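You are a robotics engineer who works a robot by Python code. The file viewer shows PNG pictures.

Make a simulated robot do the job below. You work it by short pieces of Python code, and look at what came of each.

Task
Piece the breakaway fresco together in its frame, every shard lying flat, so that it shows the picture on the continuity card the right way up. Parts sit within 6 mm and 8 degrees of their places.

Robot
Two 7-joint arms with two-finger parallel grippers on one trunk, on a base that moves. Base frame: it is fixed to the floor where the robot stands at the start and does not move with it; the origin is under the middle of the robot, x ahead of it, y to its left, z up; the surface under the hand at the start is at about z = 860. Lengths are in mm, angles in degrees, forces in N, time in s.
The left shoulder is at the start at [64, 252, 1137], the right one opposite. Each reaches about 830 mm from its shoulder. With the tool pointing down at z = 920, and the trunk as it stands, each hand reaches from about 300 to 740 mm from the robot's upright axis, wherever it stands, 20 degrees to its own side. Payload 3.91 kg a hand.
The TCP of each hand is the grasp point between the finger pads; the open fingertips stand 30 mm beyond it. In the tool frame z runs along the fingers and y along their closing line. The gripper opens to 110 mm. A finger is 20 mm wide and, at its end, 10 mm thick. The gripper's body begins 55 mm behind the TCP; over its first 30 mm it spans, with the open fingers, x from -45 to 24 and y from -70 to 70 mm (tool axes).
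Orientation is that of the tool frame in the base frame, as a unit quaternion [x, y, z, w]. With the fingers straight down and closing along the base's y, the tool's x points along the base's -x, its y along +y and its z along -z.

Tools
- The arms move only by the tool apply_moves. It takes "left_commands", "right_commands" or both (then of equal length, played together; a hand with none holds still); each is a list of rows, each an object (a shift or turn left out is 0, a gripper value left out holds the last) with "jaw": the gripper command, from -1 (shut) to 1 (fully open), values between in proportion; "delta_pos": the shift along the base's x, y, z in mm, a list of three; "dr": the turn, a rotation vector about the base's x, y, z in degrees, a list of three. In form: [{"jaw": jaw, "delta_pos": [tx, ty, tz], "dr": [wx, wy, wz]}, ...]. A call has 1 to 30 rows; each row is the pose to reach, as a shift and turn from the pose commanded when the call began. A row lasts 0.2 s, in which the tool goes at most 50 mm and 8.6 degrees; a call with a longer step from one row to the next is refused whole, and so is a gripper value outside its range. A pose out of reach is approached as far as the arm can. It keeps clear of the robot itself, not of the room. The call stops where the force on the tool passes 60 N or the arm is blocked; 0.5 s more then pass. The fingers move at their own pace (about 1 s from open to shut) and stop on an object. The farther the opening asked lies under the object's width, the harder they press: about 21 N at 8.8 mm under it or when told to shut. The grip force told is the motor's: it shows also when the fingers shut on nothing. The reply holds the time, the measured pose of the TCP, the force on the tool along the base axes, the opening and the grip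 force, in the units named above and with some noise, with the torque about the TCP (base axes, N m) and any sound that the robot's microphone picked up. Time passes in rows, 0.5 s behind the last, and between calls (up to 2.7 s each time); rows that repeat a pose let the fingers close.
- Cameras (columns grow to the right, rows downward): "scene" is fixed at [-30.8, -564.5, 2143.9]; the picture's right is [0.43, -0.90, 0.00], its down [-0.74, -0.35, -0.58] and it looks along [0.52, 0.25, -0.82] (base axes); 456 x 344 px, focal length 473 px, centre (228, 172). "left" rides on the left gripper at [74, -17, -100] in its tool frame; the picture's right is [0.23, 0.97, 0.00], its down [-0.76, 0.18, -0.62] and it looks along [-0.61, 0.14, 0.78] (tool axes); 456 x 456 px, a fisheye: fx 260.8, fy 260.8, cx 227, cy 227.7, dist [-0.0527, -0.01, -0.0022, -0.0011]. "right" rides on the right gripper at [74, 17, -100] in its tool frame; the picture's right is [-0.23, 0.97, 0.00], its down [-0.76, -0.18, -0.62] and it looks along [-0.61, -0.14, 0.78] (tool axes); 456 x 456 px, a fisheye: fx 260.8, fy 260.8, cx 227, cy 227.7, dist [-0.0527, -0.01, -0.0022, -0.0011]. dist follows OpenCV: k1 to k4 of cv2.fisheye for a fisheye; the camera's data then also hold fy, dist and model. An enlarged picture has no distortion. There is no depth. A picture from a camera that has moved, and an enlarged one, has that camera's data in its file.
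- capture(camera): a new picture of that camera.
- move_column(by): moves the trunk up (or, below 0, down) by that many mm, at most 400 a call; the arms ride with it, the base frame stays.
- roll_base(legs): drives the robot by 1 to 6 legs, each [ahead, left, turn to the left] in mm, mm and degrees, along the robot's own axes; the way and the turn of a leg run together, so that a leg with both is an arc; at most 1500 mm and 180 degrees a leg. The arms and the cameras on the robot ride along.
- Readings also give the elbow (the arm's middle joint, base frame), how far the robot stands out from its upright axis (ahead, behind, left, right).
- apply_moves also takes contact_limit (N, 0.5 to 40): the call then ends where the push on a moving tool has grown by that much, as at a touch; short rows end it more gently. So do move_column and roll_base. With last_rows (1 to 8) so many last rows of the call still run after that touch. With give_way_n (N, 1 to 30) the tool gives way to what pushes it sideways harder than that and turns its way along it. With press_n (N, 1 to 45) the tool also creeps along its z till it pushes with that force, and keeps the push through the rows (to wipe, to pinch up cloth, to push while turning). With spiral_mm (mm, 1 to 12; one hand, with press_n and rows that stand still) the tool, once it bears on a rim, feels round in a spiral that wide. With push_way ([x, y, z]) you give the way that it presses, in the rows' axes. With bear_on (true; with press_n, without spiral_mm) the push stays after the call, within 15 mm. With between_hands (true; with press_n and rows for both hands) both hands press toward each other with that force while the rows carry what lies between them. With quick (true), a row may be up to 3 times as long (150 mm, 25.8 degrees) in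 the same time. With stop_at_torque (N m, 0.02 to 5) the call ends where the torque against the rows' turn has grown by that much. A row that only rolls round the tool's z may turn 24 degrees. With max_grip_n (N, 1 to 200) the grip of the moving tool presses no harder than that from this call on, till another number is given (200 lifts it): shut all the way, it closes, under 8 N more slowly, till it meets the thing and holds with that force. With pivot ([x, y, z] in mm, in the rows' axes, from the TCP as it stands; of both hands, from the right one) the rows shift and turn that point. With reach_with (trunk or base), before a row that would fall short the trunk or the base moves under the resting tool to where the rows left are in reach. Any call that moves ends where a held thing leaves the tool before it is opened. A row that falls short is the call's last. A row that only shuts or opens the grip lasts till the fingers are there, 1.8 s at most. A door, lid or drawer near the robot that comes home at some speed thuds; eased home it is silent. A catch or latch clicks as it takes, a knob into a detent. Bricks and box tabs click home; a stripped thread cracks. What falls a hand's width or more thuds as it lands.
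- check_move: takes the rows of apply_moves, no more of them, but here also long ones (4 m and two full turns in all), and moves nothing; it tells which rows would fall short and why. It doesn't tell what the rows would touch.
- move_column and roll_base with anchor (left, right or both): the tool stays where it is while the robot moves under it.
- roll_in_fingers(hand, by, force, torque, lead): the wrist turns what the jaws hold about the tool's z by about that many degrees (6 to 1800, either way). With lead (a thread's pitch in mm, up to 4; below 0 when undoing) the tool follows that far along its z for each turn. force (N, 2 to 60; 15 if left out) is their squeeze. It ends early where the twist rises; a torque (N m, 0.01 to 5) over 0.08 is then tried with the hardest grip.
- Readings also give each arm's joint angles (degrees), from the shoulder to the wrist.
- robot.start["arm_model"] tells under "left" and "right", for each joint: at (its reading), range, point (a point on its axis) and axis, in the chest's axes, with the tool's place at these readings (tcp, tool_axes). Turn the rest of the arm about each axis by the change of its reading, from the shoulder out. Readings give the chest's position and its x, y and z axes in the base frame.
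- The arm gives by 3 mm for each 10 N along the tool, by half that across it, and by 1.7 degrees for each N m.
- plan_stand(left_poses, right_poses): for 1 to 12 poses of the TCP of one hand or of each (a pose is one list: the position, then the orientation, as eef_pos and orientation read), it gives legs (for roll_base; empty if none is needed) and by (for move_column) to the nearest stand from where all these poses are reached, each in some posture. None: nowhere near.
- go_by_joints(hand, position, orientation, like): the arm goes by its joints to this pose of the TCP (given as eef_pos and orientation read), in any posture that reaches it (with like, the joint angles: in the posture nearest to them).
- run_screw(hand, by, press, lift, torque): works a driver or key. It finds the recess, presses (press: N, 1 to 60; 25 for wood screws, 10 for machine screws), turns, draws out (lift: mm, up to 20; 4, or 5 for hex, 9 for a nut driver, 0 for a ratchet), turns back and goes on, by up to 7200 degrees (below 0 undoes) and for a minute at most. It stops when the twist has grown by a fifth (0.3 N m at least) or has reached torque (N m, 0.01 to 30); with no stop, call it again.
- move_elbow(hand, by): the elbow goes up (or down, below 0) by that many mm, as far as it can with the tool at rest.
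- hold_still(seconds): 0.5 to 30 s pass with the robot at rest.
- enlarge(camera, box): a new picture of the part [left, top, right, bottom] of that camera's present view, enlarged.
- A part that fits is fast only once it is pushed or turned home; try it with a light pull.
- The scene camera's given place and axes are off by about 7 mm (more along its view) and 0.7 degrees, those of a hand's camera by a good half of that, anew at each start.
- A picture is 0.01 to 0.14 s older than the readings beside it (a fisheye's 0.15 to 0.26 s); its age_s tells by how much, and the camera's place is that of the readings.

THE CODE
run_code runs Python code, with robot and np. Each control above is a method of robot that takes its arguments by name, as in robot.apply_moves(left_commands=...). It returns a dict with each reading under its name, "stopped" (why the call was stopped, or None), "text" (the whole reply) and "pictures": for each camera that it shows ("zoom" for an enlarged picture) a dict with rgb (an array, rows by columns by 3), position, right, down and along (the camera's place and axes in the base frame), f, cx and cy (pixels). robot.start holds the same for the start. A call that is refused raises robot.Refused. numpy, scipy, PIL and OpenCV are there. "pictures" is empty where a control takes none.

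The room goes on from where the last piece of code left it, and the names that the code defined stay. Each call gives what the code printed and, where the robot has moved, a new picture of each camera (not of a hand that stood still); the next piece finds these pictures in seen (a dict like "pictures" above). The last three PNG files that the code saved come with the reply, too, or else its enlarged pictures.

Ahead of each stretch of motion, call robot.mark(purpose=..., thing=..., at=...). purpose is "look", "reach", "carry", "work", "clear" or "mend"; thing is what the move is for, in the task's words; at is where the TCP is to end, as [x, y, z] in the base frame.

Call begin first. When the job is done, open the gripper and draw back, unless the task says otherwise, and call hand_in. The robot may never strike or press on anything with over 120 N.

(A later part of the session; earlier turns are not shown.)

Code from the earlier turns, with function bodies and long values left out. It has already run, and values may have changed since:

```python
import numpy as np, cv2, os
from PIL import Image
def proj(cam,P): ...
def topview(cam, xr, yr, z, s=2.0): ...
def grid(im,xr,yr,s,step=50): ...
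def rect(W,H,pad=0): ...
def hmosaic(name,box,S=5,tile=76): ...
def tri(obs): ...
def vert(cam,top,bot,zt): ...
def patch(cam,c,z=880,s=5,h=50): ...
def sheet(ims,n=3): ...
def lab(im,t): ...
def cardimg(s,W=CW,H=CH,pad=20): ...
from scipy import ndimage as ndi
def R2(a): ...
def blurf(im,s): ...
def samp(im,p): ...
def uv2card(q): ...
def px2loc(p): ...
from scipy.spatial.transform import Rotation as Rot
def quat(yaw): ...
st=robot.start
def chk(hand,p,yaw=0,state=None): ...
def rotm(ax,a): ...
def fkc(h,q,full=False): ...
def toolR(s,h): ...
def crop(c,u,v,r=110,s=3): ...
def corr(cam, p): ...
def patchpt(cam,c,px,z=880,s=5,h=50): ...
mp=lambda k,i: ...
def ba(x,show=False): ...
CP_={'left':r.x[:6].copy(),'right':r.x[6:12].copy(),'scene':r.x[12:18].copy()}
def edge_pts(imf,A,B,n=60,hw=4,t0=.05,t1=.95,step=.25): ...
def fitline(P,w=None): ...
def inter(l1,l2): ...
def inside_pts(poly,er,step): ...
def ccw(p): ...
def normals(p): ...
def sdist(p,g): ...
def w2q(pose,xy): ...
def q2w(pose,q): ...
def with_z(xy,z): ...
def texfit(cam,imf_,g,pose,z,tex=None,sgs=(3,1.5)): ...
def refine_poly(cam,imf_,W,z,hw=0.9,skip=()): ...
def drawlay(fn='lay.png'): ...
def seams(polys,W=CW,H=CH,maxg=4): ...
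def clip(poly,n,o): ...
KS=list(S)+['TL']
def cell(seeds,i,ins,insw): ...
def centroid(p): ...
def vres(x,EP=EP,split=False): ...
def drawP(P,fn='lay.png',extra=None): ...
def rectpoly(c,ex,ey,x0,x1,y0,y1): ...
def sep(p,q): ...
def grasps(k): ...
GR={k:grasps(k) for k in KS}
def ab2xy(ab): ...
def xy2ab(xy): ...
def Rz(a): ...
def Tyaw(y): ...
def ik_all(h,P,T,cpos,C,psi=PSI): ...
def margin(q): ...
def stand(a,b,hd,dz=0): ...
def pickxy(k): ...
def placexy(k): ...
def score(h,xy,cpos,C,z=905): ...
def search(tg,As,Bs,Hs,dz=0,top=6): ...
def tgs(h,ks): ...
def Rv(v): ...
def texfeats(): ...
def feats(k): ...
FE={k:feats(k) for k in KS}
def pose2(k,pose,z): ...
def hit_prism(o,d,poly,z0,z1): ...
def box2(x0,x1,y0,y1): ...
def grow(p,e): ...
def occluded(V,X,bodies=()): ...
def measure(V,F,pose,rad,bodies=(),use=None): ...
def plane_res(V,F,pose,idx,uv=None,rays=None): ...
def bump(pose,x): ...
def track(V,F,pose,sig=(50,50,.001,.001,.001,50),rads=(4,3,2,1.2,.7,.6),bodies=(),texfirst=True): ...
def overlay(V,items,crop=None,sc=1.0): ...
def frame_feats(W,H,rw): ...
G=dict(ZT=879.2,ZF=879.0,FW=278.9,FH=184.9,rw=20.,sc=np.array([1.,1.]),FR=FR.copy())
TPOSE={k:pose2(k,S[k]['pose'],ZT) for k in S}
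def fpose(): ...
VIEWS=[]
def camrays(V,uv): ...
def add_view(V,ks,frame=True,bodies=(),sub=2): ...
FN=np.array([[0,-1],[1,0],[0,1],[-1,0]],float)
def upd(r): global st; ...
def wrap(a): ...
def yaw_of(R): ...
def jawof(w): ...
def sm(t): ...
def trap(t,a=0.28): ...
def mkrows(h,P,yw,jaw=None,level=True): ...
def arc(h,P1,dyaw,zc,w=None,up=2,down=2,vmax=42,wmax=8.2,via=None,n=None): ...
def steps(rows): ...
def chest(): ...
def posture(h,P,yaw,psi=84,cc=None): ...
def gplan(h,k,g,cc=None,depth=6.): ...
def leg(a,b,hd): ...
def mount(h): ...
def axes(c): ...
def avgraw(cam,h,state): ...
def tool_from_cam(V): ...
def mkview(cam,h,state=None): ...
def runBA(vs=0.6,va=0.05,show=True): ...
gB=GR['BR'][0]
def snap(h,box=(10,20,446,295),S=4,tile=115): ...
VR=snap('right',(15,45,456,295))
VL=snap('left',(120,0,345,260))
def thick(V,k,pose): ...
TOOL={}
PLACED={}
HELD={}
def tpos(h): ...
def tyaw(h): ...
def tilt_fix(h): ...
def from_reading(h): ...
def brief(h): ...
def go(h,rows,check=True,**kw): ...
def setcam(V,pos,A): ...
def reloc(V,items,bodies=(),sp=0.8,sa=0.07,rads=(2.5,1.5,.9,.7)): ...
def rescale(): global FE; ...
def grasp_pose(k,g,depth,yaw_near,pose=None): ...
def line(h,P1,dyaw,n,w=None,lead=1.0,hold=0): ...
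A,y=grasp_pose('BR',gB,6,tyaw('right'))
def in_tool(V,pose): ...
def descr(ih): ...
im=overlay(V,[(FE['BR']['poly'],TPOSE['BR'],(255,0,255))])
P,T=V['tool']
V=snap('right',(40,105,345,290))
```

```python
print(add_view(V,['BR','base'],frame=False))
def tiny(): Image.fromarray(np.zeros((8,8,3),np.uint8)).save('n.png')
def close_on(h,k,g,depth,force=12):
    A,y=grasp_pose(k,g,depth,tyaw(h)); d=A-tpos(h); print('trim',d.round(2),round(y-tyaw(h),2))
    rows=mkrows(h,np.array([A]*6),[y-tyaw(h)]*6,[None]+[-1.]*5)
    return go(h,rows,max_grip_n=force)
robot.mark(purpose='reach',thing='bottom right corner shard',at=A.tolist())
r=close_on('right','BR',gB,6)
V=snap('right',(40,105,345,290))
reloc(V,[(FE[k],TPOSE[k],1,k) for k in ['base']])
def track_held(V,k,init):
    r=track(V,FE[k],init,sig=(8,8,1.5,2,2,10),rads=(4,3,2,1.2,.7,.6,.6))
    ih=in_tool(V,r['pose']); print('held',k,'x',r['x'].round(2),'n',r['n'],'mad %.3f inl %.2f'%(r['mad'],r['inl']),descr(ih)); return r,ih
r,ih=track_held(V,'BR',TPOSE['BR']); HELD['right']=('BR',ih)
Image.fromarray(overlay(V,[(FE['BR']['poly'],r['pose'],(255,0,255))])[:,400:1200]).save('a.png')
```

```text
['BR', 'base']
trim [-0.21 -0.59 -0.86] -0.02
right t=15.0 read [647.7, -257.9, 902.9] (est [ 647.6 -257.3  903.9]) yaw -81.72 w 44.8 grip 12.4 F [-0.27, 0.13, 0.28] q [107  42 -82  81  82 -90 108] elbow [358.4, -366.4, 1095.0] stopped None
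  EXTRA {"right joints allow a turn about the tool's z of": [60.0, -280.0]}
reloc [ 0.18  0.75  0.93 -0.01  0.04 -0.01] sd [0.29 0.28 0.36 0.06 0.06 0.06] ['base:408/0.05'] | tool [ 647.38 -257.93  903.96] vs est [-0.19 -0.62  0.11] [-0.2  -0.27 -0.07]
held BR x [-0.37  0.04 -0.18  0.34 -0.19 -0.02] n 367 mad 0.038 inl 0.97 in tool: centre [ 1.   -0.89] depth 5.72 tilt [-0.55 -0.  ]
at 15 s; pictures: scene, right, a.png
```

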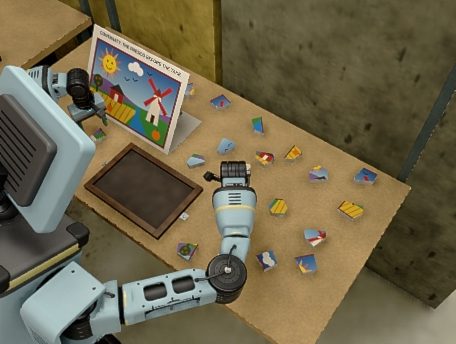

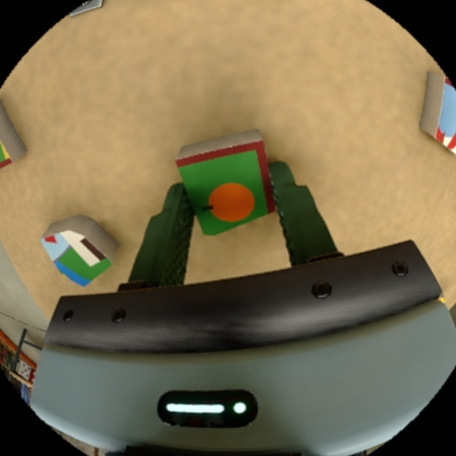

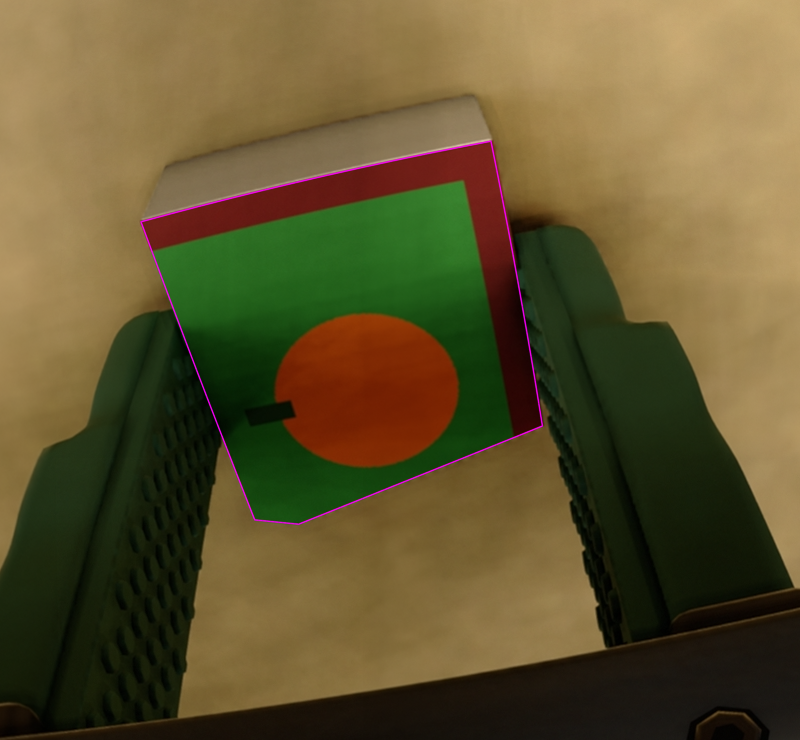

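```python
ZIN=8.0   # shard top in the frame above shard top on the table
def mkrows(h,P,yw,jaw=None,tf=None):
    P0_=tpos(h); tf=tilt_fix(h) if tf is None else tf; n=len(P); rows=[]
    for i in range(n):
        R=Rz(yw[i])@Rv(tf*min(1,(i+1)/max(1,n*0.5))); rv=Rot.from_matrix(R).as_rotvec(degrees=True)
        row=dict(delta_pos=np.round(P[i]-P0_,2).tolist(),dr=np.round(rv,3).tolist())
        if jaw is not None and jaw[i] is not None: row['jaw']=jaw[i]
        rows.append(row)
    return rows
def split(h,T1,near):
    R=T1@TOOL[h][1].T; y=np.degrees(np.arctan2(R[1,0]-R[0,1],R[0,0]+R[1,1])); y+=360*np.round((near-y)/360)
    return y,Rot.from_matrix(Rz(-y)@R).as_rotvec(degrees=True)
def arc(h,P1,dyaw,zc,w=None,up=2,down=1,vmax=45,wmax=8.4,via=None,tf=None,hold=2):
    A=tpos(h); P1=np.array(P1,float); D=np.linalg.norm((P1-A)[:2])
    if via is not None: D=np.linalg.norm(via-A[:2])*.5+np.linalg.norm(P1[:2]-via)*.5+D*.5
    m=int(np.ceil(max(D/vmax/0.72,abs(dyaw)/wmax/0.72,5))); m=min(m,30-up-down-hold); N=m+up+down; i=np.arange(1,N+1)
    s=trap((i-up)/m)
    ku=max(min(up+3,N//2),int(np.ceil(abs(zc-A[2])/28))); kd=max(min(down+3,N-N//2),int(np.ceil(abs(zc-P1[2])/28)))
    z=A[2]+(zc-A[2])*sm(i/ku)+(P1[2]-zc)*sm((i-(N-kd))/kd)
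    if via is None: xy=A[:2]+s[:,None]*(P1-A)[:2]
    else: xy=(1-s[:,None])**2*A[:2]+2*(s*(1-s))[:,None]*via+(s**2)[:,None]*P1[:2]
    P=np.c_[xy,z]; P=np.vstack([P]+[P[-1:]]*hold); s=np.r_[s,[1]*hold]
    jaw=None if w is None else [None if k<up else jawof(w) for k in range(len(P))]
    return mkrows(h,P,dyaw*s,jaw,tf)
def frame_pose(k,du=0,dv=0,dth=0,dz=0):
    return (Rz(G['FR'][0]+dth),np.r_[q2w(G['FR'],(FE[k]['c']+[du,dv])[None])[0],G['ZT']+ZIN+dz])
def tool_for(h,pose):
    k,(R,t)=HELD[h]; T=pose[0]@R.T; return pose[1]-T@t,T
def offs(k,pose):
    q=w2q(G['FR'],pose[1][None,:2])[0]-FE[k]['c']; return np.r_[q,wrap(yaw_of(pose[0])-G['FR'][0]),pose[1][2]-G['ZT']-ZIN]
def carry(h,near,du=0,dv=0,dth=0,dz=25,zc=None,via=None):
    k=HELD[h][0]; P,T=tool_for(h,frame_pose(k,du,dv,dth,dz)); y,tf=split(h,T,near)
    rows=arc(h,P,y,zc or 950,tf=tf,via=via); print('rows',len(rows),np.round(steps(rows),1),'turn',round(y,1))
    robot.mark(purpose='carry',thing=NAMES[k],at=tool_for(h,frame_pose(k))[0].round(1).tolist())
    return go(h,rows)
NAMES=dict(BR='bottom right corner shard',edgeR='right edge shard with the green hill',base='shard with the foot of the windmill',tree='shard with the tree',sunT='top shard with the sun rays',cloud='shard with the cloud',river='shard with the river',field='shard with the field by the river',
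 bladeR='right edge shard with a sail',mill='shard with the windmill hub',hill='shard with hills and sky',pump='shard with the pumpkin in the field',BL='bottom left corner shard',house='shard with the house',birds='shard with two birds',bird1='top shard with one bird',roof='shard with roof and sun',sunL='left shard with the sun',TR='top right corner shard',TL='top left corner shard')
def frame_item(): return (frame_feats(G['FW'],G['FH'],G['rw']),fpose(),1.0,'F')
r=carry('right',160,-2,2,dz=18)
tiny()
```

```text
rows 30 [13.7  8.9] turn 160.4
right t=21.1 read [522.9, -49.3, 928.5] (est [524.  -49.3 930.1]) yaw 78.88 w 44.8 grip 12.3 F [-0.26, 0.27, -0.33] q [109  33 -84 116  85 -94  -8] elbow [393.7, -332.0, 1099.5] stopped None
  EXTRA {"right joints allow a turn about the tool's z of": [180.0, -160.0]}
at 21 s; pictures: scene, right, n.png
```

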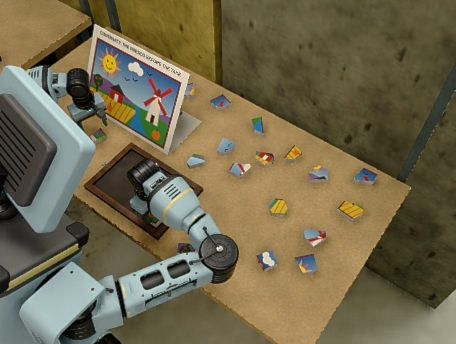

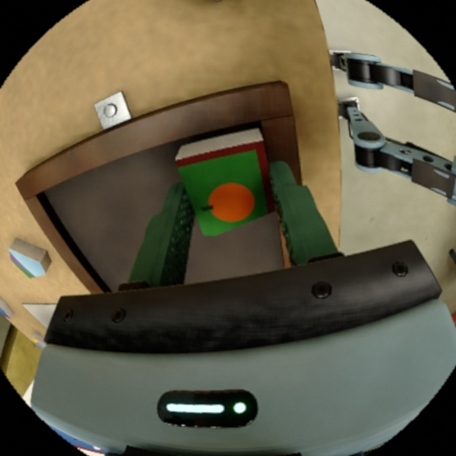

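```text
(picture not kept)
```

```python
def held_world(h):
    k,(R,t)=HELD[h]; P,T=TOOL[h]; return (T@R,P+T@t)
def held_in_view(V):
    k,(R,t)=HELD[V['hand']]; P,T=V['tool']; return (T@R,P+T@t)
def statics(): return [(k,FE[k]['poly'],p) for k,p in PLACED.items()]
V=snap('right',(10,70,345,295))
r,ih=track_held(V,'BR',held_in_view(V)); HELD['right']=('BR',ih)
hb=('H',grow(FE['BR']['poly'],.5),r['pose'])
reloc(V,[frame_item(),(FE['hill'],TPOSE['hill'],.3,'hill')],[hb])
hw=held_in_view(V); print('offset',offs('BR',hw).round(2),'tilt',np.degrees(hw[0][:2,2]).round(2))
F=frame_item()[0]; idx,uv,g=measure(V,F,fpose(),.8,[(hb[1],hw)]); e=plane_res(V,F,fpose(),idx,uv)
print([(t,int((F['ty'][idx]==t).sum()),float(np.median(e[F['ty'][idx]==t]).round(2))) for t in range(1,9) if (F['ty'][idx]==t).sum()>3])
def floor_depth(V,side,lo,hi):
    n=FN[side]; d=np.array([-n[1],n[0]]); q=n*(G['FH'] if side%2==0 else G['FW'])/2+np.linspace(lo,hi,40)[:,None]*d; hs=np.arange(6,16,.05); R,t=fpose()
    X=np.concatenate([np.repeat(q[:,None],len(hs),1),np.broadcast_to(-hs[None,:,None],(40,len(hs),1))],-1).reshape(-1,3)@R.T+t
    v=samp(V['imf'],proj(V,X)).reshape(40,len(hs),3).mean(0); return hs[ndi.gaussian_filter1d(np.linalg.norm(np.gradient(v,axis=0),axis=1),3).argmax()]
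print('depth',floor_depth(V,2,-125,-40))
Image.fromarray(overlay(V,[(FE['BR']['poly'],hw,(255,0,255)),(box2(-G['FW']/2,G['FW']/2,-G['FH']/2,G['FH']/2),fpose(),(0,255,255))])).save('a.png')
```

```text
held BR x [ 0.03  0.16 -0.26  0.21 -0.22 -0.07] n 367 mad 0.044 inl 0.98 in tool: centre [ 0.84 -0.89] depth 5.46 tilt [-0.3   0.17]
reloc [ 1.52 -0.31  0.87 -0.   -0.02  0.01] sd [0.15 0.18 0.17 0.05 0.04 0.04] ['F:338/0.11', 'hill:255/0.13'] | tool [523.75 -50.   930.24] vs est [-0.25 -0.68  0.1 ] [-0.13 -0.01  0.1 ]
offset [-1.39  1.89  0.03 17.84] tilt [-0.22 -0.08]
[(1, 12, -0.23), (2, 92, -0.27), (3, 45, 0.14), (5, 26, 0.01), (6, 112, -0.07), (7, 62, 0.02)]
depth 11.69999999999998
at 21 s; pictures: a.png
```

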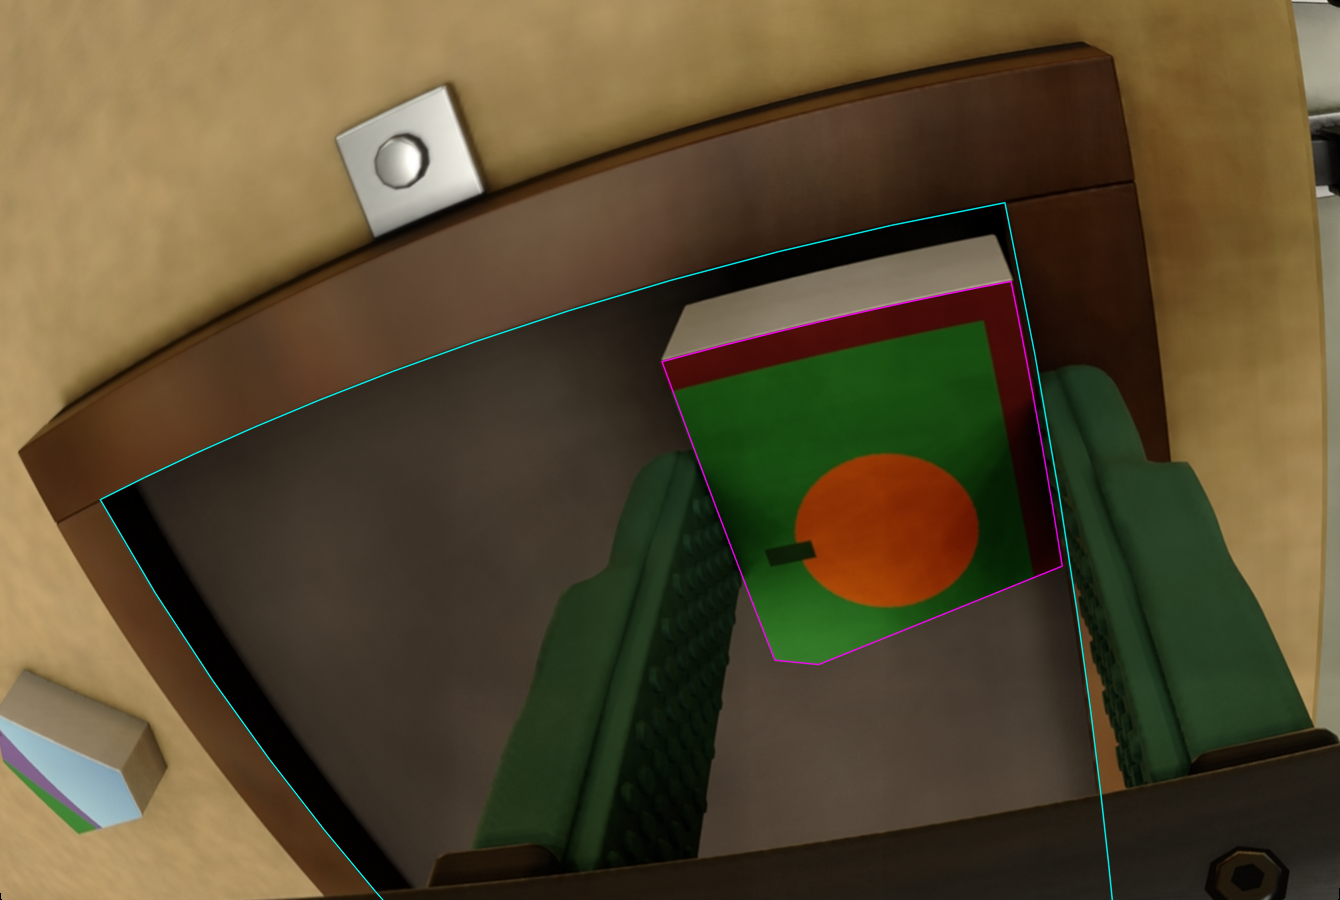

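```python
def bias(k): c=FE[k]['c']; return np.clip(c*[0.55/112,0.55/68],-.55,.55)
def path_rows(h,offsets,hold=2):
    k=HELD[h][0]; Ps=[];ys=[]
    for o in offsets:
        P,T=tool_for(h,frame_pose(k,*o)); y,tf=split(h,T,0); Ps.append(P); ys.append(y)
    return mkrows(h,np.array(Ps+Ps[-1:]*hold),ys+ys[-1:]*hold,None,tf)
b=bias('BR'); print(b)
o0=np.array([-1.4,1.9]); 
offs_=[(*(o0+(b-o0)*f),0,z) for f,z in ((0,16),(0,12.5),(0,9),(.3,5.5),(.7,3),(1,1.2),(1,.2))]
r=go('right',path_rows('right',offs_),contact_limit=6)
def look_held(h,extra=(),box=(10,60,400,295)):
    k=HELD[h][0]; V=snap(h,box)
    r,ih=track_held(V,k,held_in_view(V)); HELD[h]=(k,ih)
    hb=('H',grow(FE[k]['poly'],.5),r['pose'])
    reloc(V,[frame_item()]+[(FE[j],p,.5,j) for j,p in PLACED.items()]+[(FE[j],TPOSE[j],.3,j) for j in extra],[hb]+statics())
    hw=held_in_view(V); print('OFFSET',k,offs(k,hw).round(2),'tilt',np.degrees(hw[0][:2,2]).round(2))
    return V
V=look_held('right'); 
def show(V,fn='a.png',sc=.7):
    it=[(FE[k]['poly'],p,(255,255,0)) for k,p in PLACED.items()]+[(box2(-G['FW']/2,G['FW']/2,-G['FH']/2,G['FH']/2),fpose(),(0,255,255))]
    if V['hand'] in HELD: it.append((FE[HELD[V['hand']][0]]['poly'],held_in_view(V),(255,0,255)))
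    Image.fromarray(overlay(V,it,sc=sc)).save(fn)
show(V)
```

```text
[ 0.55 -0.55]
right t=23.1 read [521.3, -50.9, 912.8] (est [521.1 -51.4 912.6]) yaw 78.80 w 44.8 grip 12.1 F [0.09, -0.22, -0.52] q [109  34 -86 117  83 -92  -7] elbow [393.4, -335.4, 1093.4] stopped None
  EXTRA {"right joints allow a turn about the tool's z of": [180.0, -160.0]}
held BR x [ 0.05  0.24 -0.47  0.47 -0.33 -0.09] n 367 mad 0.049 inl 0.94 in tool: centre [ 0.6  -0.89] depth 4.98 tilt [0.22 0.4 ]
reloc [0.83 0.14 0.   0.   0.   0.  ] sd [0.21 0.17 0.22 0.06 0.06 0.05] ['F:296/0.09'] | tool [521.5  -51.42 913.09] vs est [ 0.42 -0.02  0.49] [ 0.12 -0.19 -0.03]
OFFSET BR [ 0.18 -0.06 -0.13  0.22] tilt [-0.52 -0.58]
at 23 s; pictures: scene, right, a.png
```

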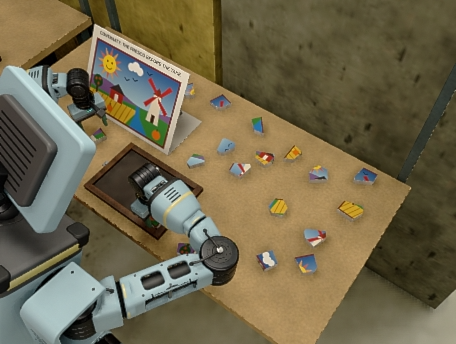

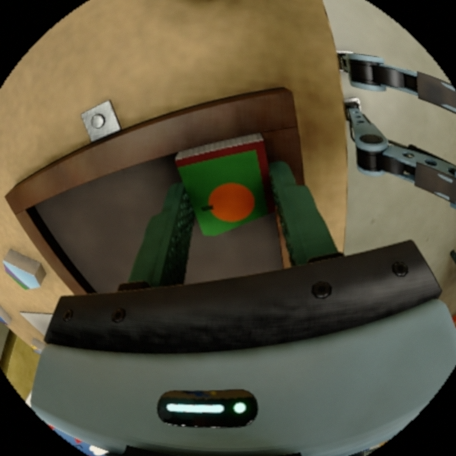

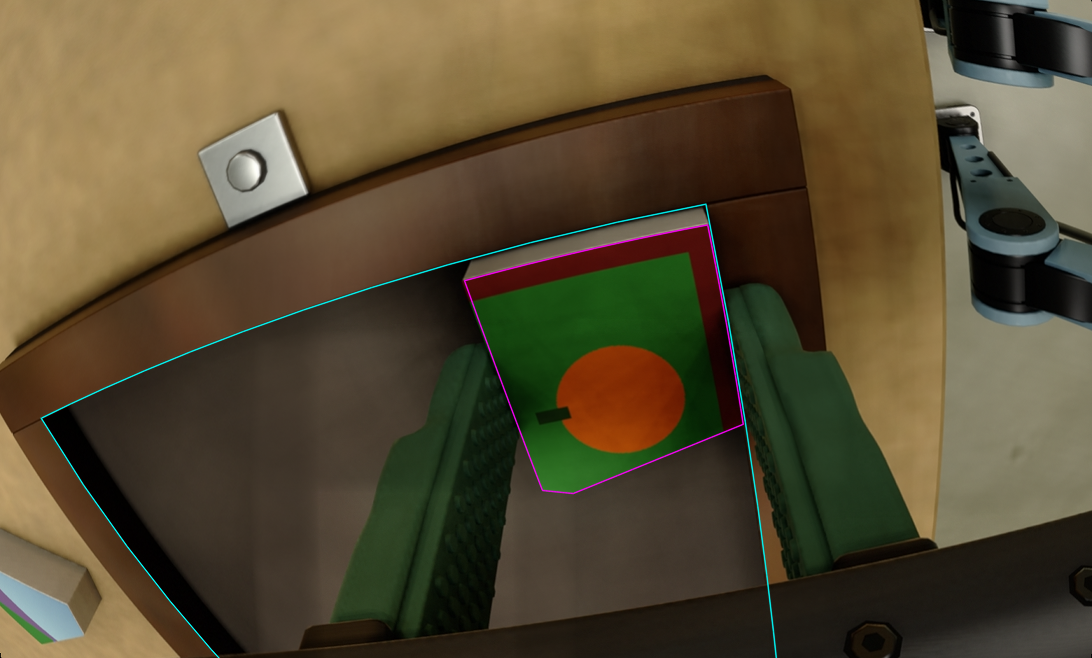

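```python
def release(h,extra=7,dz=0):
    k=HELD[h][0]; w=st[h+'_width']+extra; P=tpos(h)
    robot.mark(purpose='clear',thing=NAMES[k],at=(P+[0,0,dz]).round(1).tolist())
    PLACED[k]=held_world(h); o=offs(k,PLACED[k]); PLACED[k]=frame_pose(k,o[0],o[1],o[2],0); del HELD[h]
    rows=[dict(jaw=jawof(w),delta_pos=[0,0,0],dr=[0,0,0]),dict(jaw=jawof(w),delta_pos=[0,0,0],dr=[0,0,0])]
    return go(h,rows,check=False)
r=release('right')
V=snap('right',(10,60,400,295))
reloc(V,[frame_item(),(FE['hill'],TPOSE['hill'],.3,'hill')],statics())
for sg in ((2,2,.001,.001,.001,2),(2,2,2,.001,.001,2),(2,2,2,1,1,2)):
    r=track(V,FE['BR'],PLACED['BR'],sig=sg,rads=(2,1.2,.7,.6)); print(offs('BR',r['pose']).round(2),r['x'][3:5].round(2),r['mad'].round(3),[(int(t),float(np.median(r['res'][FE['BR']['ty'][r['idx']]==t]).round(2))) for t in np.unique(FE['BR']['ty'][r['idx']])])
Image.fromarray(V['rgb'][200:760,600:1200]).resize((1200,1120),Image.BICUBIC).save('a.png')
```

```text
right t=23.9 read [521.2, -50.9, 912.8] (est [521.5 -51.4 913.1]) yaw 78.80 w 51.7 grip 0.1 F [0.18, -0.11, -0.36] q [109  34 -86 117  83 -92  -7] elbow [393.4, -335.4, 1093.4] stopped None
  EXTRA {"right joints allow a turn about the tool's z of": [180.0, -160.0]}
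reloc [ 0.96  0.12 -0.1   0.   -0.   -0.01] sd [0.14 0.17 0.17 0.06 0.04 0.04] ['F:331/0.10', 'hill:208/0.13'] | tool [521.6  -51.45 912.99] vs est [ 0.1  -0.03 -0.1 ] [-0.    0.   -0.01]
[ 0.6   0.04  0.07 -0.  ] [-0.  0.] 0.052 [(0, 0.0), (1, 0.31), (2, -0.01), (3, -0.01), (4, 0.05), (5, -0.04)]
[ 0.48  0.05  0.05 -0.2 ] [-0. -0.] 0.044 [(0, -0.0), (1, 0.33), (2, 0.03), (3, 0.04), (4, 0.11), (5, 0.01)]
[0.59 0.03 0.07 0.01] [-0.25 -0.  ] 0.046 [(0, -0.0), (1, 0.3), (2, 0.04), (3, 0.01), (4, 0.12), (5, 0.03)]
at 24 s; pictures: scene, right, a.png
```

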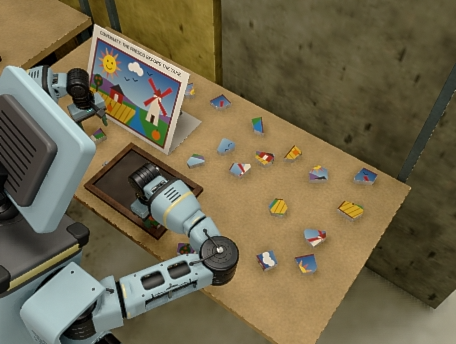

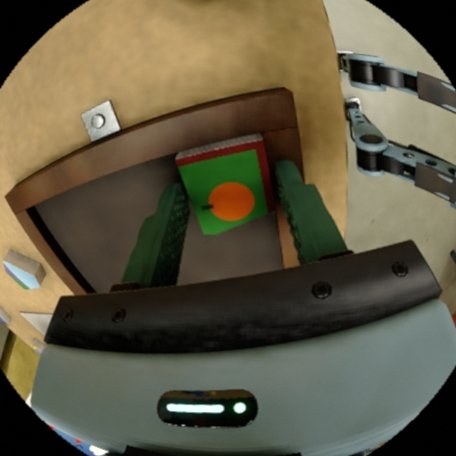

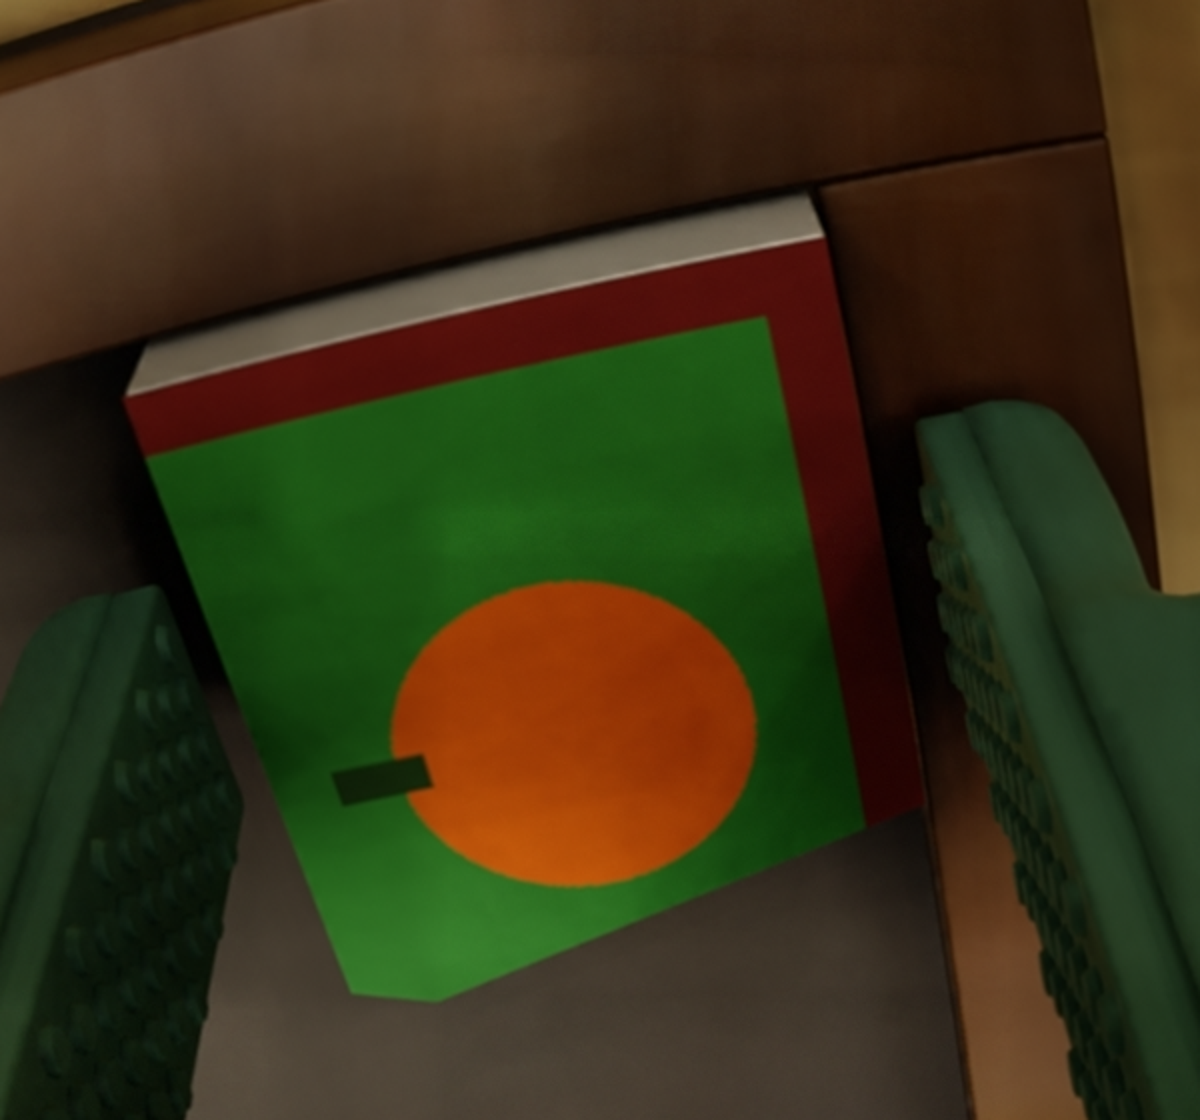

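```python
PLACED['BR']=frame_pose('BR',0.55,0.04,0.07)
def snap(h,box=(10,20,446,295),S=4,tile=115):
    V=mkview(hmosaic(h,list(box),S=S,tile=tile),h,st)
    m=corr(mount(h),CP_[h]); T=V['tool'][1]
    P=TOOL[h][0] if np.linalg.norm(TOOL[h][0]-V['tool'][0])<4 else V['tool'][0]
    setcam(V,P+T@m['position'],axes(V)); return V
def go2(rl,rr,**kw):
    n=max(len(rl),len(rr)); pad=lambda r:r+[r[-1]]*(n-len(r)); rl,rr=pad(rl),pad(rr)
    if max(steps(rl)[0],steps(rr)[0])>50 or max(steps(rl)[1],steps(rr)[1])>8.6: kw['quick']=True
    t=robot.check_move(left_commands=rl,right_commands=rr)['text']
    if 'short' in t: print('NOT RUN:',t); raise RuntimeError('reach')
    r=upd(robot.apply_moves(left_commands=rl,right_commands=rr,**kw))
    for h,rows in (('left',rl),('right',rr)):
        if r['stopped']: from_reading(h)
        else: TOOL[h]=(TOOL[h][0]+rows[-1]['delta_pos'],Rv(rows[-1]['dr'])@TOOL[h][1])
        print(brief(h))
    return r
def options(h,k,top=5,cc=None):
    out=[]; q7=st[h+'_joint angles'][6]
    for g in GR[k]:
        blk=sorted(set(g['blk'])&set(PLACED))
        for o in gplan(h,k,g,cc):
            lim=max(abs(o['qa'][6]),abs(o['qb'][6])); turn=abs(o['qa'][6]-q7)
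            c=g['cost']+(4 if blk else 0)+max(0,lim-150)*.6+turn*.012+abs(o['d'])*.015
            out.append((c,g,o,blk))
    out.sort(key=lambda a:a[0])
    for i,(c,g,o,blk) in enumerate(out[:top]): print(i,'c%.1f dir %.0f w%.0f al%.0f mg%.1f off%.0f'%(c,np.degrees(np.arctan2(g['ey'][1],g['ey'][0]))%180,g['w'],g['al'],g['mg'],g['off']),blk,'yaw %.0f d %.0f q7 %.0f->%.0f->%.0f'%(o['yaw'],o['d'],q7,o['qa'][6],o['qb'][6]))
    return out
PLAN={}
def reach_rows(h,k,opt,depth=6,zc=950,via=None):
    c,g,o,blk=opt; A,y=grasp_pose(k,g,depth,o['yaw']); sg=-1 if h=='right' else 1
    q0=posture(h,tpos(h),tyaw(h)); q7=st[h+'_joint angles'][6]
    # turn so that joint 7 ends where planned
    dy=wrap(y-tyaw(h)); az=lambda p:np.degrees(np.arctan2(*(p[:2]-np.array(st[h+'_elbow'])[:2])[::-1]))
    dy+=360*np.round((sg*(o['qa'][6]-q7)+wrap(az(A)-az(tpos(h)))-dy)/360)
    PLAN[h]=dict(k=k,g=g,d=o['d'],depth=depth,blk=blk)
    rows=arc(h,A,dy,zc,w=g['w']+14,down=2,via=via); print('rows',len(rows),np.round(steps(rows),1),'turn',round(dy)); return rows,A
PLACED['edgeR']=frame_pose('edgeR'); op=options('right','base'); del PLACED['edgeR']
opE=options('left','edgeR')
```

```text
0 c7.9 dir 26 w63 al0 mg8.3 off2 ['edgeR'] yaw 140 d -126 q7 -7->-110->55
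1 c7.9 dir 26 w63 al0 mg8.7 off2 ['edgeR'] yaw 140 d -126 q7 -7->-110->55
2 c7.9 dir 26 w63 al0 mg6.7 off2 ['edgeR'] yaw 140 d -126 q7 -7->-110->55
3 c8.2 dir 155 w61 al0 mg5.6 off4 ['BR', 'edgeR'] yaw 90 d -126 q7 -7->-59->105
4 c8.7 dir 26 w63 al0 mg5.3 off2 ['edgeR'] yaw 140 d -126 q7 -7->-109->54
0 c2.4 dir 0 w52 al0 mg7.2 off3 [] yaw 60 d -71 q7 115->115->80
1 c2.5 dir 0 w52 al0 mg5.3 off3 [] yaw 60 d -71 q7 115->114->80
2 c4.6 dir 0 w52 al0 mg7.2 off3 [] yaw -120 d -71 q7 115->-65->-100
3 c4.6 dir 0 w52 al0 mg5.3 off3 [] yaw -120 d -71 q7 115->-66->-100
4 c5.4 dir 0 w52 al3 mg3.3 off0 [] yaw 60 d -71 q7 115->116->83
at 24 s; pictures: none, as the robot has not moved
```

```python
rr,A=reach_rows('right','base',op[0])
gE=opE[0][1]; AE,y=grasp_pose('edgeR',gE,6,tyaw('left')); PLAN['left']=dict(k='edgeR',g=gE,d=-71,depth=6,blk=[])
rl=line('left',AE,y-tyaw('left'),7,gE['w']+14,lead=.7)
robot.mark(purpose='reach',thing=NAMES['base']+' and '+NAMES['edgeR'],at=A.round(1).tolist())
r=go2(rl,rr)
OUTL={}
def near_table(h,k,n=4,dmax=260):
    P=tpos(h); ks=[j for j in TPOSE if j not in PLACED and j!=k and all(j!=v[0] for v in HELD.values()) and np.linalg.norm(TPOSE[j][1][:2]-P[:2])<dmax]
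    return ks
def pre_close(h,box=(10,40,446,295)):
    k=PLAN[h]['k']; V=snap(h,box); ks=near_table(h,k)
    bod=[(j,FE[j]['poly'],TPOSE[j]) for j in ks+[k]]+statics()
    reloc(V,[(FE[j],TPOSE[j],.5,j) for j in [k]+ks]+[frame_item()],bod,sp=0.7)
    r=track(V,FE[k],TPOSE[k],sig=(5,5,.001,.001,.001,5),rads=(2,1.2,.7,.6)); TPOSE[k]=r['pose']
    ty=FE[k]['ty'][r['idx']]
    print(k,'moved',r['x'][[0,1,5]].round(2),'mad %.3f'%r['mad'],descr(in_tool(V,r['pose'])),{int(t):float(np.median(r['res'][ty==t]).round(2)) for t in np.unique(ty)})
    o=ty>0; OUTL[k]=(FE[k]['p'][r['idx']][o]+FE[k]['n'][r['idx']][o]*r['res'][o,None]+FE[k]['c'],ty[o])
    return V
VR=pre_close('right'); VL=pre_close('left',(100,40,360,295))
Image.fromarray(np.hstack([overlay(VR,[(FE['base']['poly'],TPOSE['base'],(255,0,255))],sc=.5),overlay(VL,[(FE['edgeR']['poly'],TPOSE['edgeR'],(255,0,255))],sc=.5)])).save('a.png')
```

```text
rows 17 [31.7  7.8] turn 61
left t=27.4 read [728.9, 310.3, 904.6] (est [728.9 309.3 903.9]) yaw 60.51 w 66.0 grip 0.1 F [0.24, 0.22, -0.26] q [111  46 -88  89  86 -88 115] elbow [529.5, 543.2, 1112.7] stopped None
right t=27.4 read [523.3, -303.4, 903.6] (est [ 522.6 -302.8  903.9]) yaw 140.38 w 77.7 grip 0.1 F [-0.09, -0.22, 0.1] q [ 107   66  -84  108   85  -88 -109] elbow [242.7, -433.1, 1110.0] stopped None
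reloc [ 0.31  0.44  0.14  0.   -0.    0.  ] sd [0.16 0.13 0.2  0.05 0.06 0.06] ['base:488/0.05', 'cloud:41/0.03', 'F:39/0.08'] | tool [ 522.94 -302.39  903.99] vs est [0.31 0.44 0.14] [-0.09 -0.1  -0.01]
base moved [-0.   -0.02 -0.07] mad 0.055 in tool: centre [-0.83  0.17] depth 5.87 tilt [0.13 0.01] {0: -0.01, 1: 0.02, 2: -0.06, 3: -0.06, 4: 0.09, 5: 0.04, 6: -0.02, 7: -0.1}
reloc [-0.06  0.46  0.82  0.02  0.   -0.  ] sd [0.2  0.27 0.36 0.07 0.07 0.07] ['edgeR:301/0.08'] | tool [728.85 309.81 904.71] vs est [-0.06  0.51  0.86] [0.28 0.42 0.21]
edgeR moved [ 0.   -0.03  0.13] mad 0.065 in tool: centre [ 6.16 -3.4 ] depth 5.18 tilt [-0.04  0.5 ] {0: -0.03, 1: 0.06, 2: -0.05, 3: 0.02, 4: -0.23}
at 27 s; pictures: scene, right, left, a.png
```

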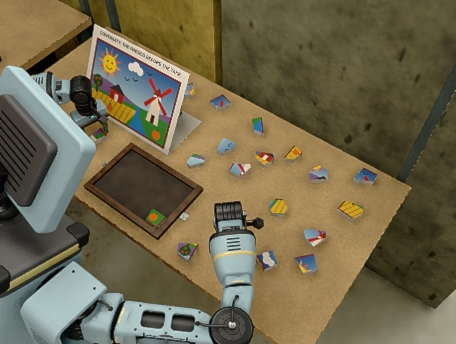

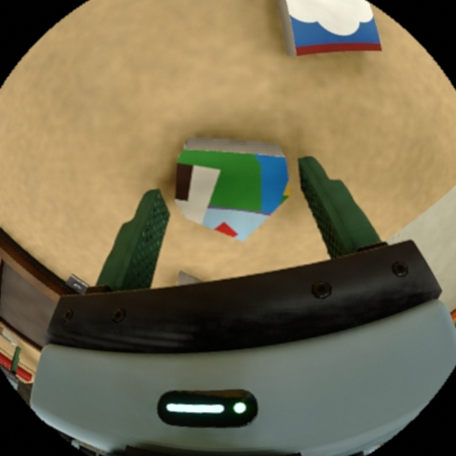

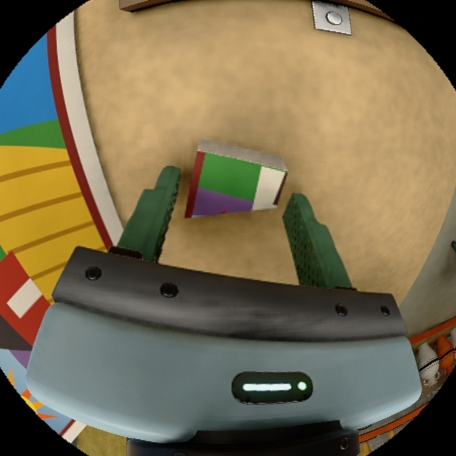

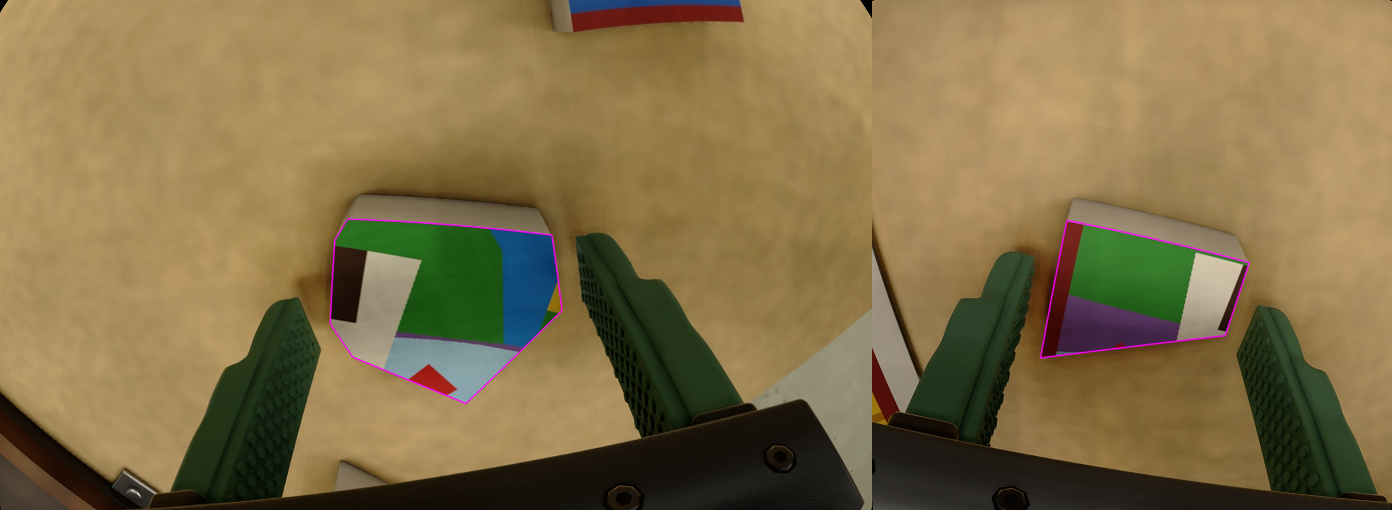

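```python
def close_rows(h):
    p=PLAN[h]; A,y=grasp_pose(p['k'],p['g'],p['depth'],tyaw(h)); print('trim',h,(A-tpos(h)).round(2),round(y-tyaw(h),2),tilt_fix(h)[:2].round(2))
    tf=tilt_fix(h); rows=mkrows(h,np.array([A]*5),[y-tyaw(h)]*5,[-1.]*5,tf); return [dict(rows[-1]) for _ in range(5)]
FH={}
def post_close(h,box=(110,90,345,280)):
    k=PLAN[h]['k']; V=snap(h,box)
    r=track(V,FE[k],TPOSE[k],sig=(8,8,.5,.15,.15,10),rads=(4,3,2,1.2,.7,.6,.6))
    ih=in_tool(V,r['pose']); HELD[h]=(k,ih); TOOL[h]=(V['tool'][0]-[0,0,r['x'][2]],V['tool'][1])
    print('held',k,'x',r['x'].round(2),'n',r['n'],'mad %.3f inl %.2f'%(r['mad'],r['inl']),descr(ih),'w',st[h+'_width'],'of',round(PLAN[h]['g']['w'],1))
    F=FE[k]; i=r['idx']; o=(V['position']-r['pose'][1])@r['pose'][0]
    keep=(np.abs(r['res'])<.45)&((F['ty'][i]==0)|(((o[:2]-F['p'][i])*F['n'][i]).sum(1)>15))
    FH[h]=dict(p=(F['p'][i]+F['n'][i]*r['res'][:,None])[keep],n=F['n'][i][keep],d=F['d'][i][keep],ty=F['ty'][i][keep]); return V
r=go2(close_rows('left'),close_rows('right'),max_grip_n=12)
VR=post_close('right'); VL=post_close('left')
Image.fromarray(np.hstack([overlay(V,[(FE[HELD[V['hand']][0]]['poly'],held_in_view(V),(255,0,255))],sc=.7) for V in (VR,VL)])).save('a.png')
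```

```text
trim left [ 0.05 -0.54 -0.86] -0.08 [-0.28 -0.42]
trim right [-0.32 -0.46 -0.14] -0.07 [0.09 0.1 ]
left t=28.7 read [729.0, 309.3, 904.0] (est [728.9 309.3 903.9]) yaw 60.51 w 51.7 grip 12.4 F [0.14, -0.14, 0.15] q [111  47 -88  90  86 -87 115] elbow [527.6, 541.9, 1108.4] stopped None
right t=28.7 read [523.3, -303.4, 903.6] (est [ 522.6 -302.8  903.9]) yaw 140.23 w 62.7 grip 12.4 F [0.21, -0.12, 0.0] q [ 107   65  -84  108   85  -88 -109] elbow [246.3, -437.7, 1110.5] stopped None
held base x [ 0.07 -0.13  0.22 -0.13 -0.04  0.03] n 449 mad 0.060 inl 1.00 in tool: centre [-0.66 -0.52] depth 6.23 tilt [-0.15  0.37] w 62.7 of 63.3
held edgeR x [ 0.04  0.16 -0.75 -0.13  0.02 -0.05] n 254 mad 0.038 inl 0.98 in tool: centre [ 5.49 -2.7 ] depth 5.23 tilt [-0.02 -0.27] w 51.7 of 52.3
at 29 s; pictures: scene, right, left, a.png
```

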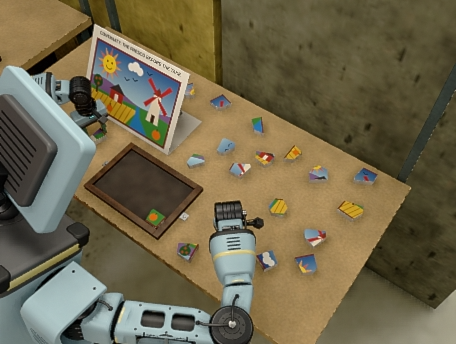

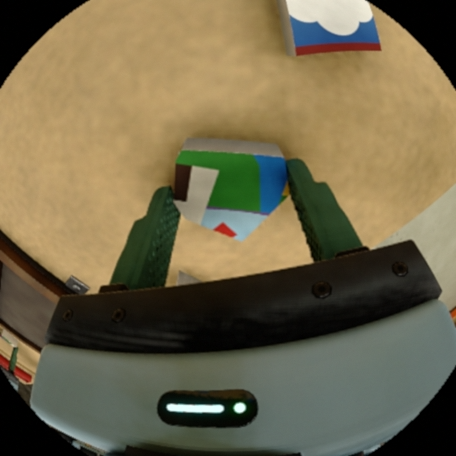

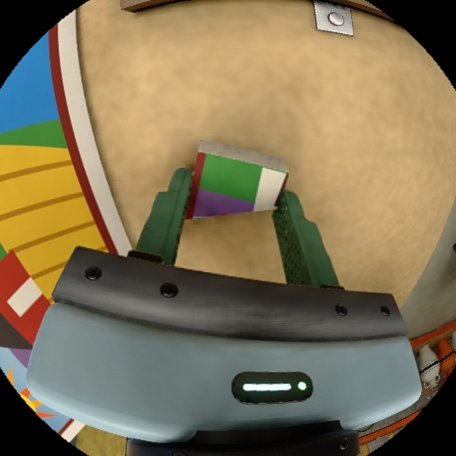

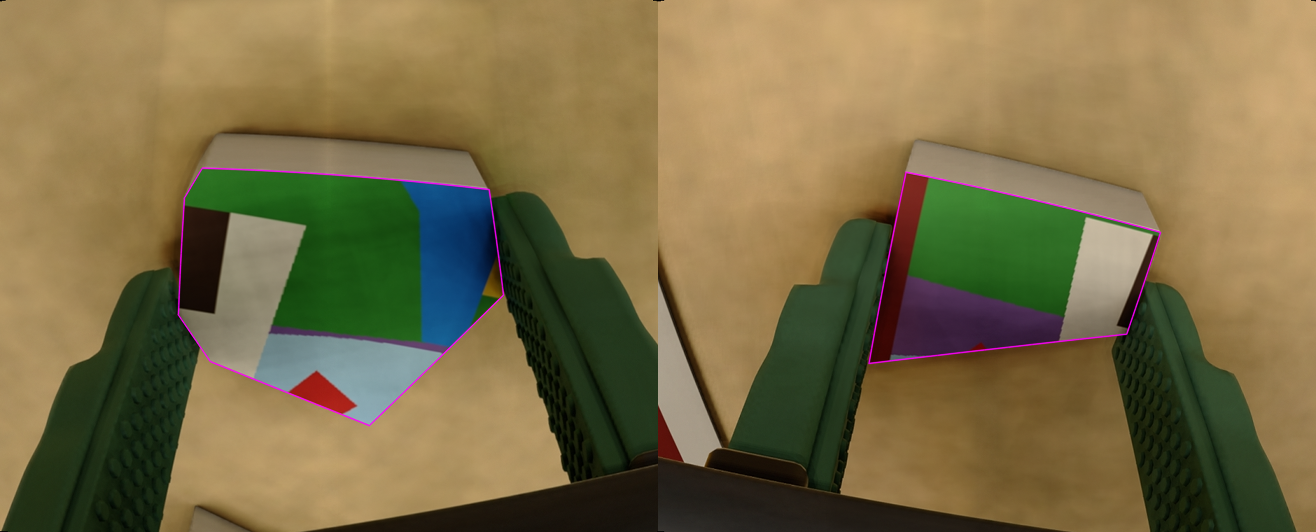

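```python
def look_held(h,box=(10,30,446,295),upd_placed=True):
    k=HELD[h][0]; V=snap(h,box)
    r=track(V,FH[h],held_in_view(V),sig=(2,2,.6,.6,.6,2),rads=(2.5,1.2,.7,.6),texfirst=True)
    ih=in_tool(V,r['pose']); HELD[h]=(k,ih)
    print('slip',r['x'].round(2),'n',r['n'],'mad %.3f'%r['mad'],descr(ih))
    hb=('H',grow(FE[k]['poly'],.5),r['pose'])
    reloc(V,[frame_item()]+[(FE[j],p,.5,j) for j,p in PLACED.items()]+[(FE[j],TPOSE[j],.15,j) for j in near_table(h,k)],[hb]+statics(),sp=0.8)
    hw=held_in_view(V); print('OFFSET',k,offs(k,hw).round(2),'tilt',np.degrees(hw[0][:2,2]).round(2))
    check_placed(V,[('H',grow(FE[k]['poly'],.5),hw)])
    return V
def check_placed(V,extra=(),gain=0.5,only=None):
    out=[]
    for j in list(PLACED):
        if only and j not in only: continue
        bod=[b[1:] for b in list(extra)+statics() if b[0]!=j]
        r=track(V,FE[j],PLACED[j],sig=(1,1,.001,.001,.001,1),rads=(2,1.2,.7,.6),bodies=bod)
        if r is None or r['n']<120 or r['sd'][:2].max()>.09 or r['sd'][5]>.25 or r['inl']<.7: continue
        a,b=offs(j,PLACED[j]),offs(j,r['pose']); dist=np.linalg.norm(r['pose'][1]-V['position'])
        g_=gain*min(1,(170/dist)**2)
        if np.abs(b-a)[:3].max()>.6 and r['n']>250 and r['inl']>.85: g_=0.9
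        n=a+(b-a)*g_; PLACED[j]=frame_pose(j,*n[:3]); out.append('%s %s d%s'%(j,n[:3].round(2),(b-a)[:3].round(2)))
    print('placed:','; '.join(out))
r=carry('left',-71,-1.2,1.5,dz=25)
V=look_held('left'); show(V,sc=.6)
```

```text
rows 18 [42.8  7.6] turn -71.5
left t=32.4 read [570.8, -56.7, 937.1] (est [570.1 -58.5 937.6]) yaw -10.78 w 51.7 grip 12.4 F [-0.35, 0.13, -0.25] q [115  -5 -89  75  88 -90  81] elbow [548.2, 253.4, 1125.1] stopped None
  EXTRA {"left joints allow a turn about the tool's z of": [250.0, -90.0]}
slip [ 0.04  0.04 -0.02 -0.05 -0.   -0.01] n 199 mad 0.009 in tool: centre [ 5.46 -2.66] depth 5.20 tilt [-0.01 -0.21]
reloc [ 0.23  0.79 -0.76  0.06 -0.03  0.01] sd [0.16 0.13 0.11 0.04 0.05 0.03] ['F:345/0.15', 'BR:411/0.08', 'tree:498/0.07'] | tool [570.4  -57.62 936.9 ] vs est [ 0.27  0.92 -0.72] [ 0.07 -0.18  0.24]
OFFSET edgeR [-2.22  1.7   0.23 24.24] tilt [-0.19 -0.01]
placed: BR [0.53 0.03 0.01] d[-0.04 -0.03 -0.12]
at 32 s; pictures: scene, left, a.png
```

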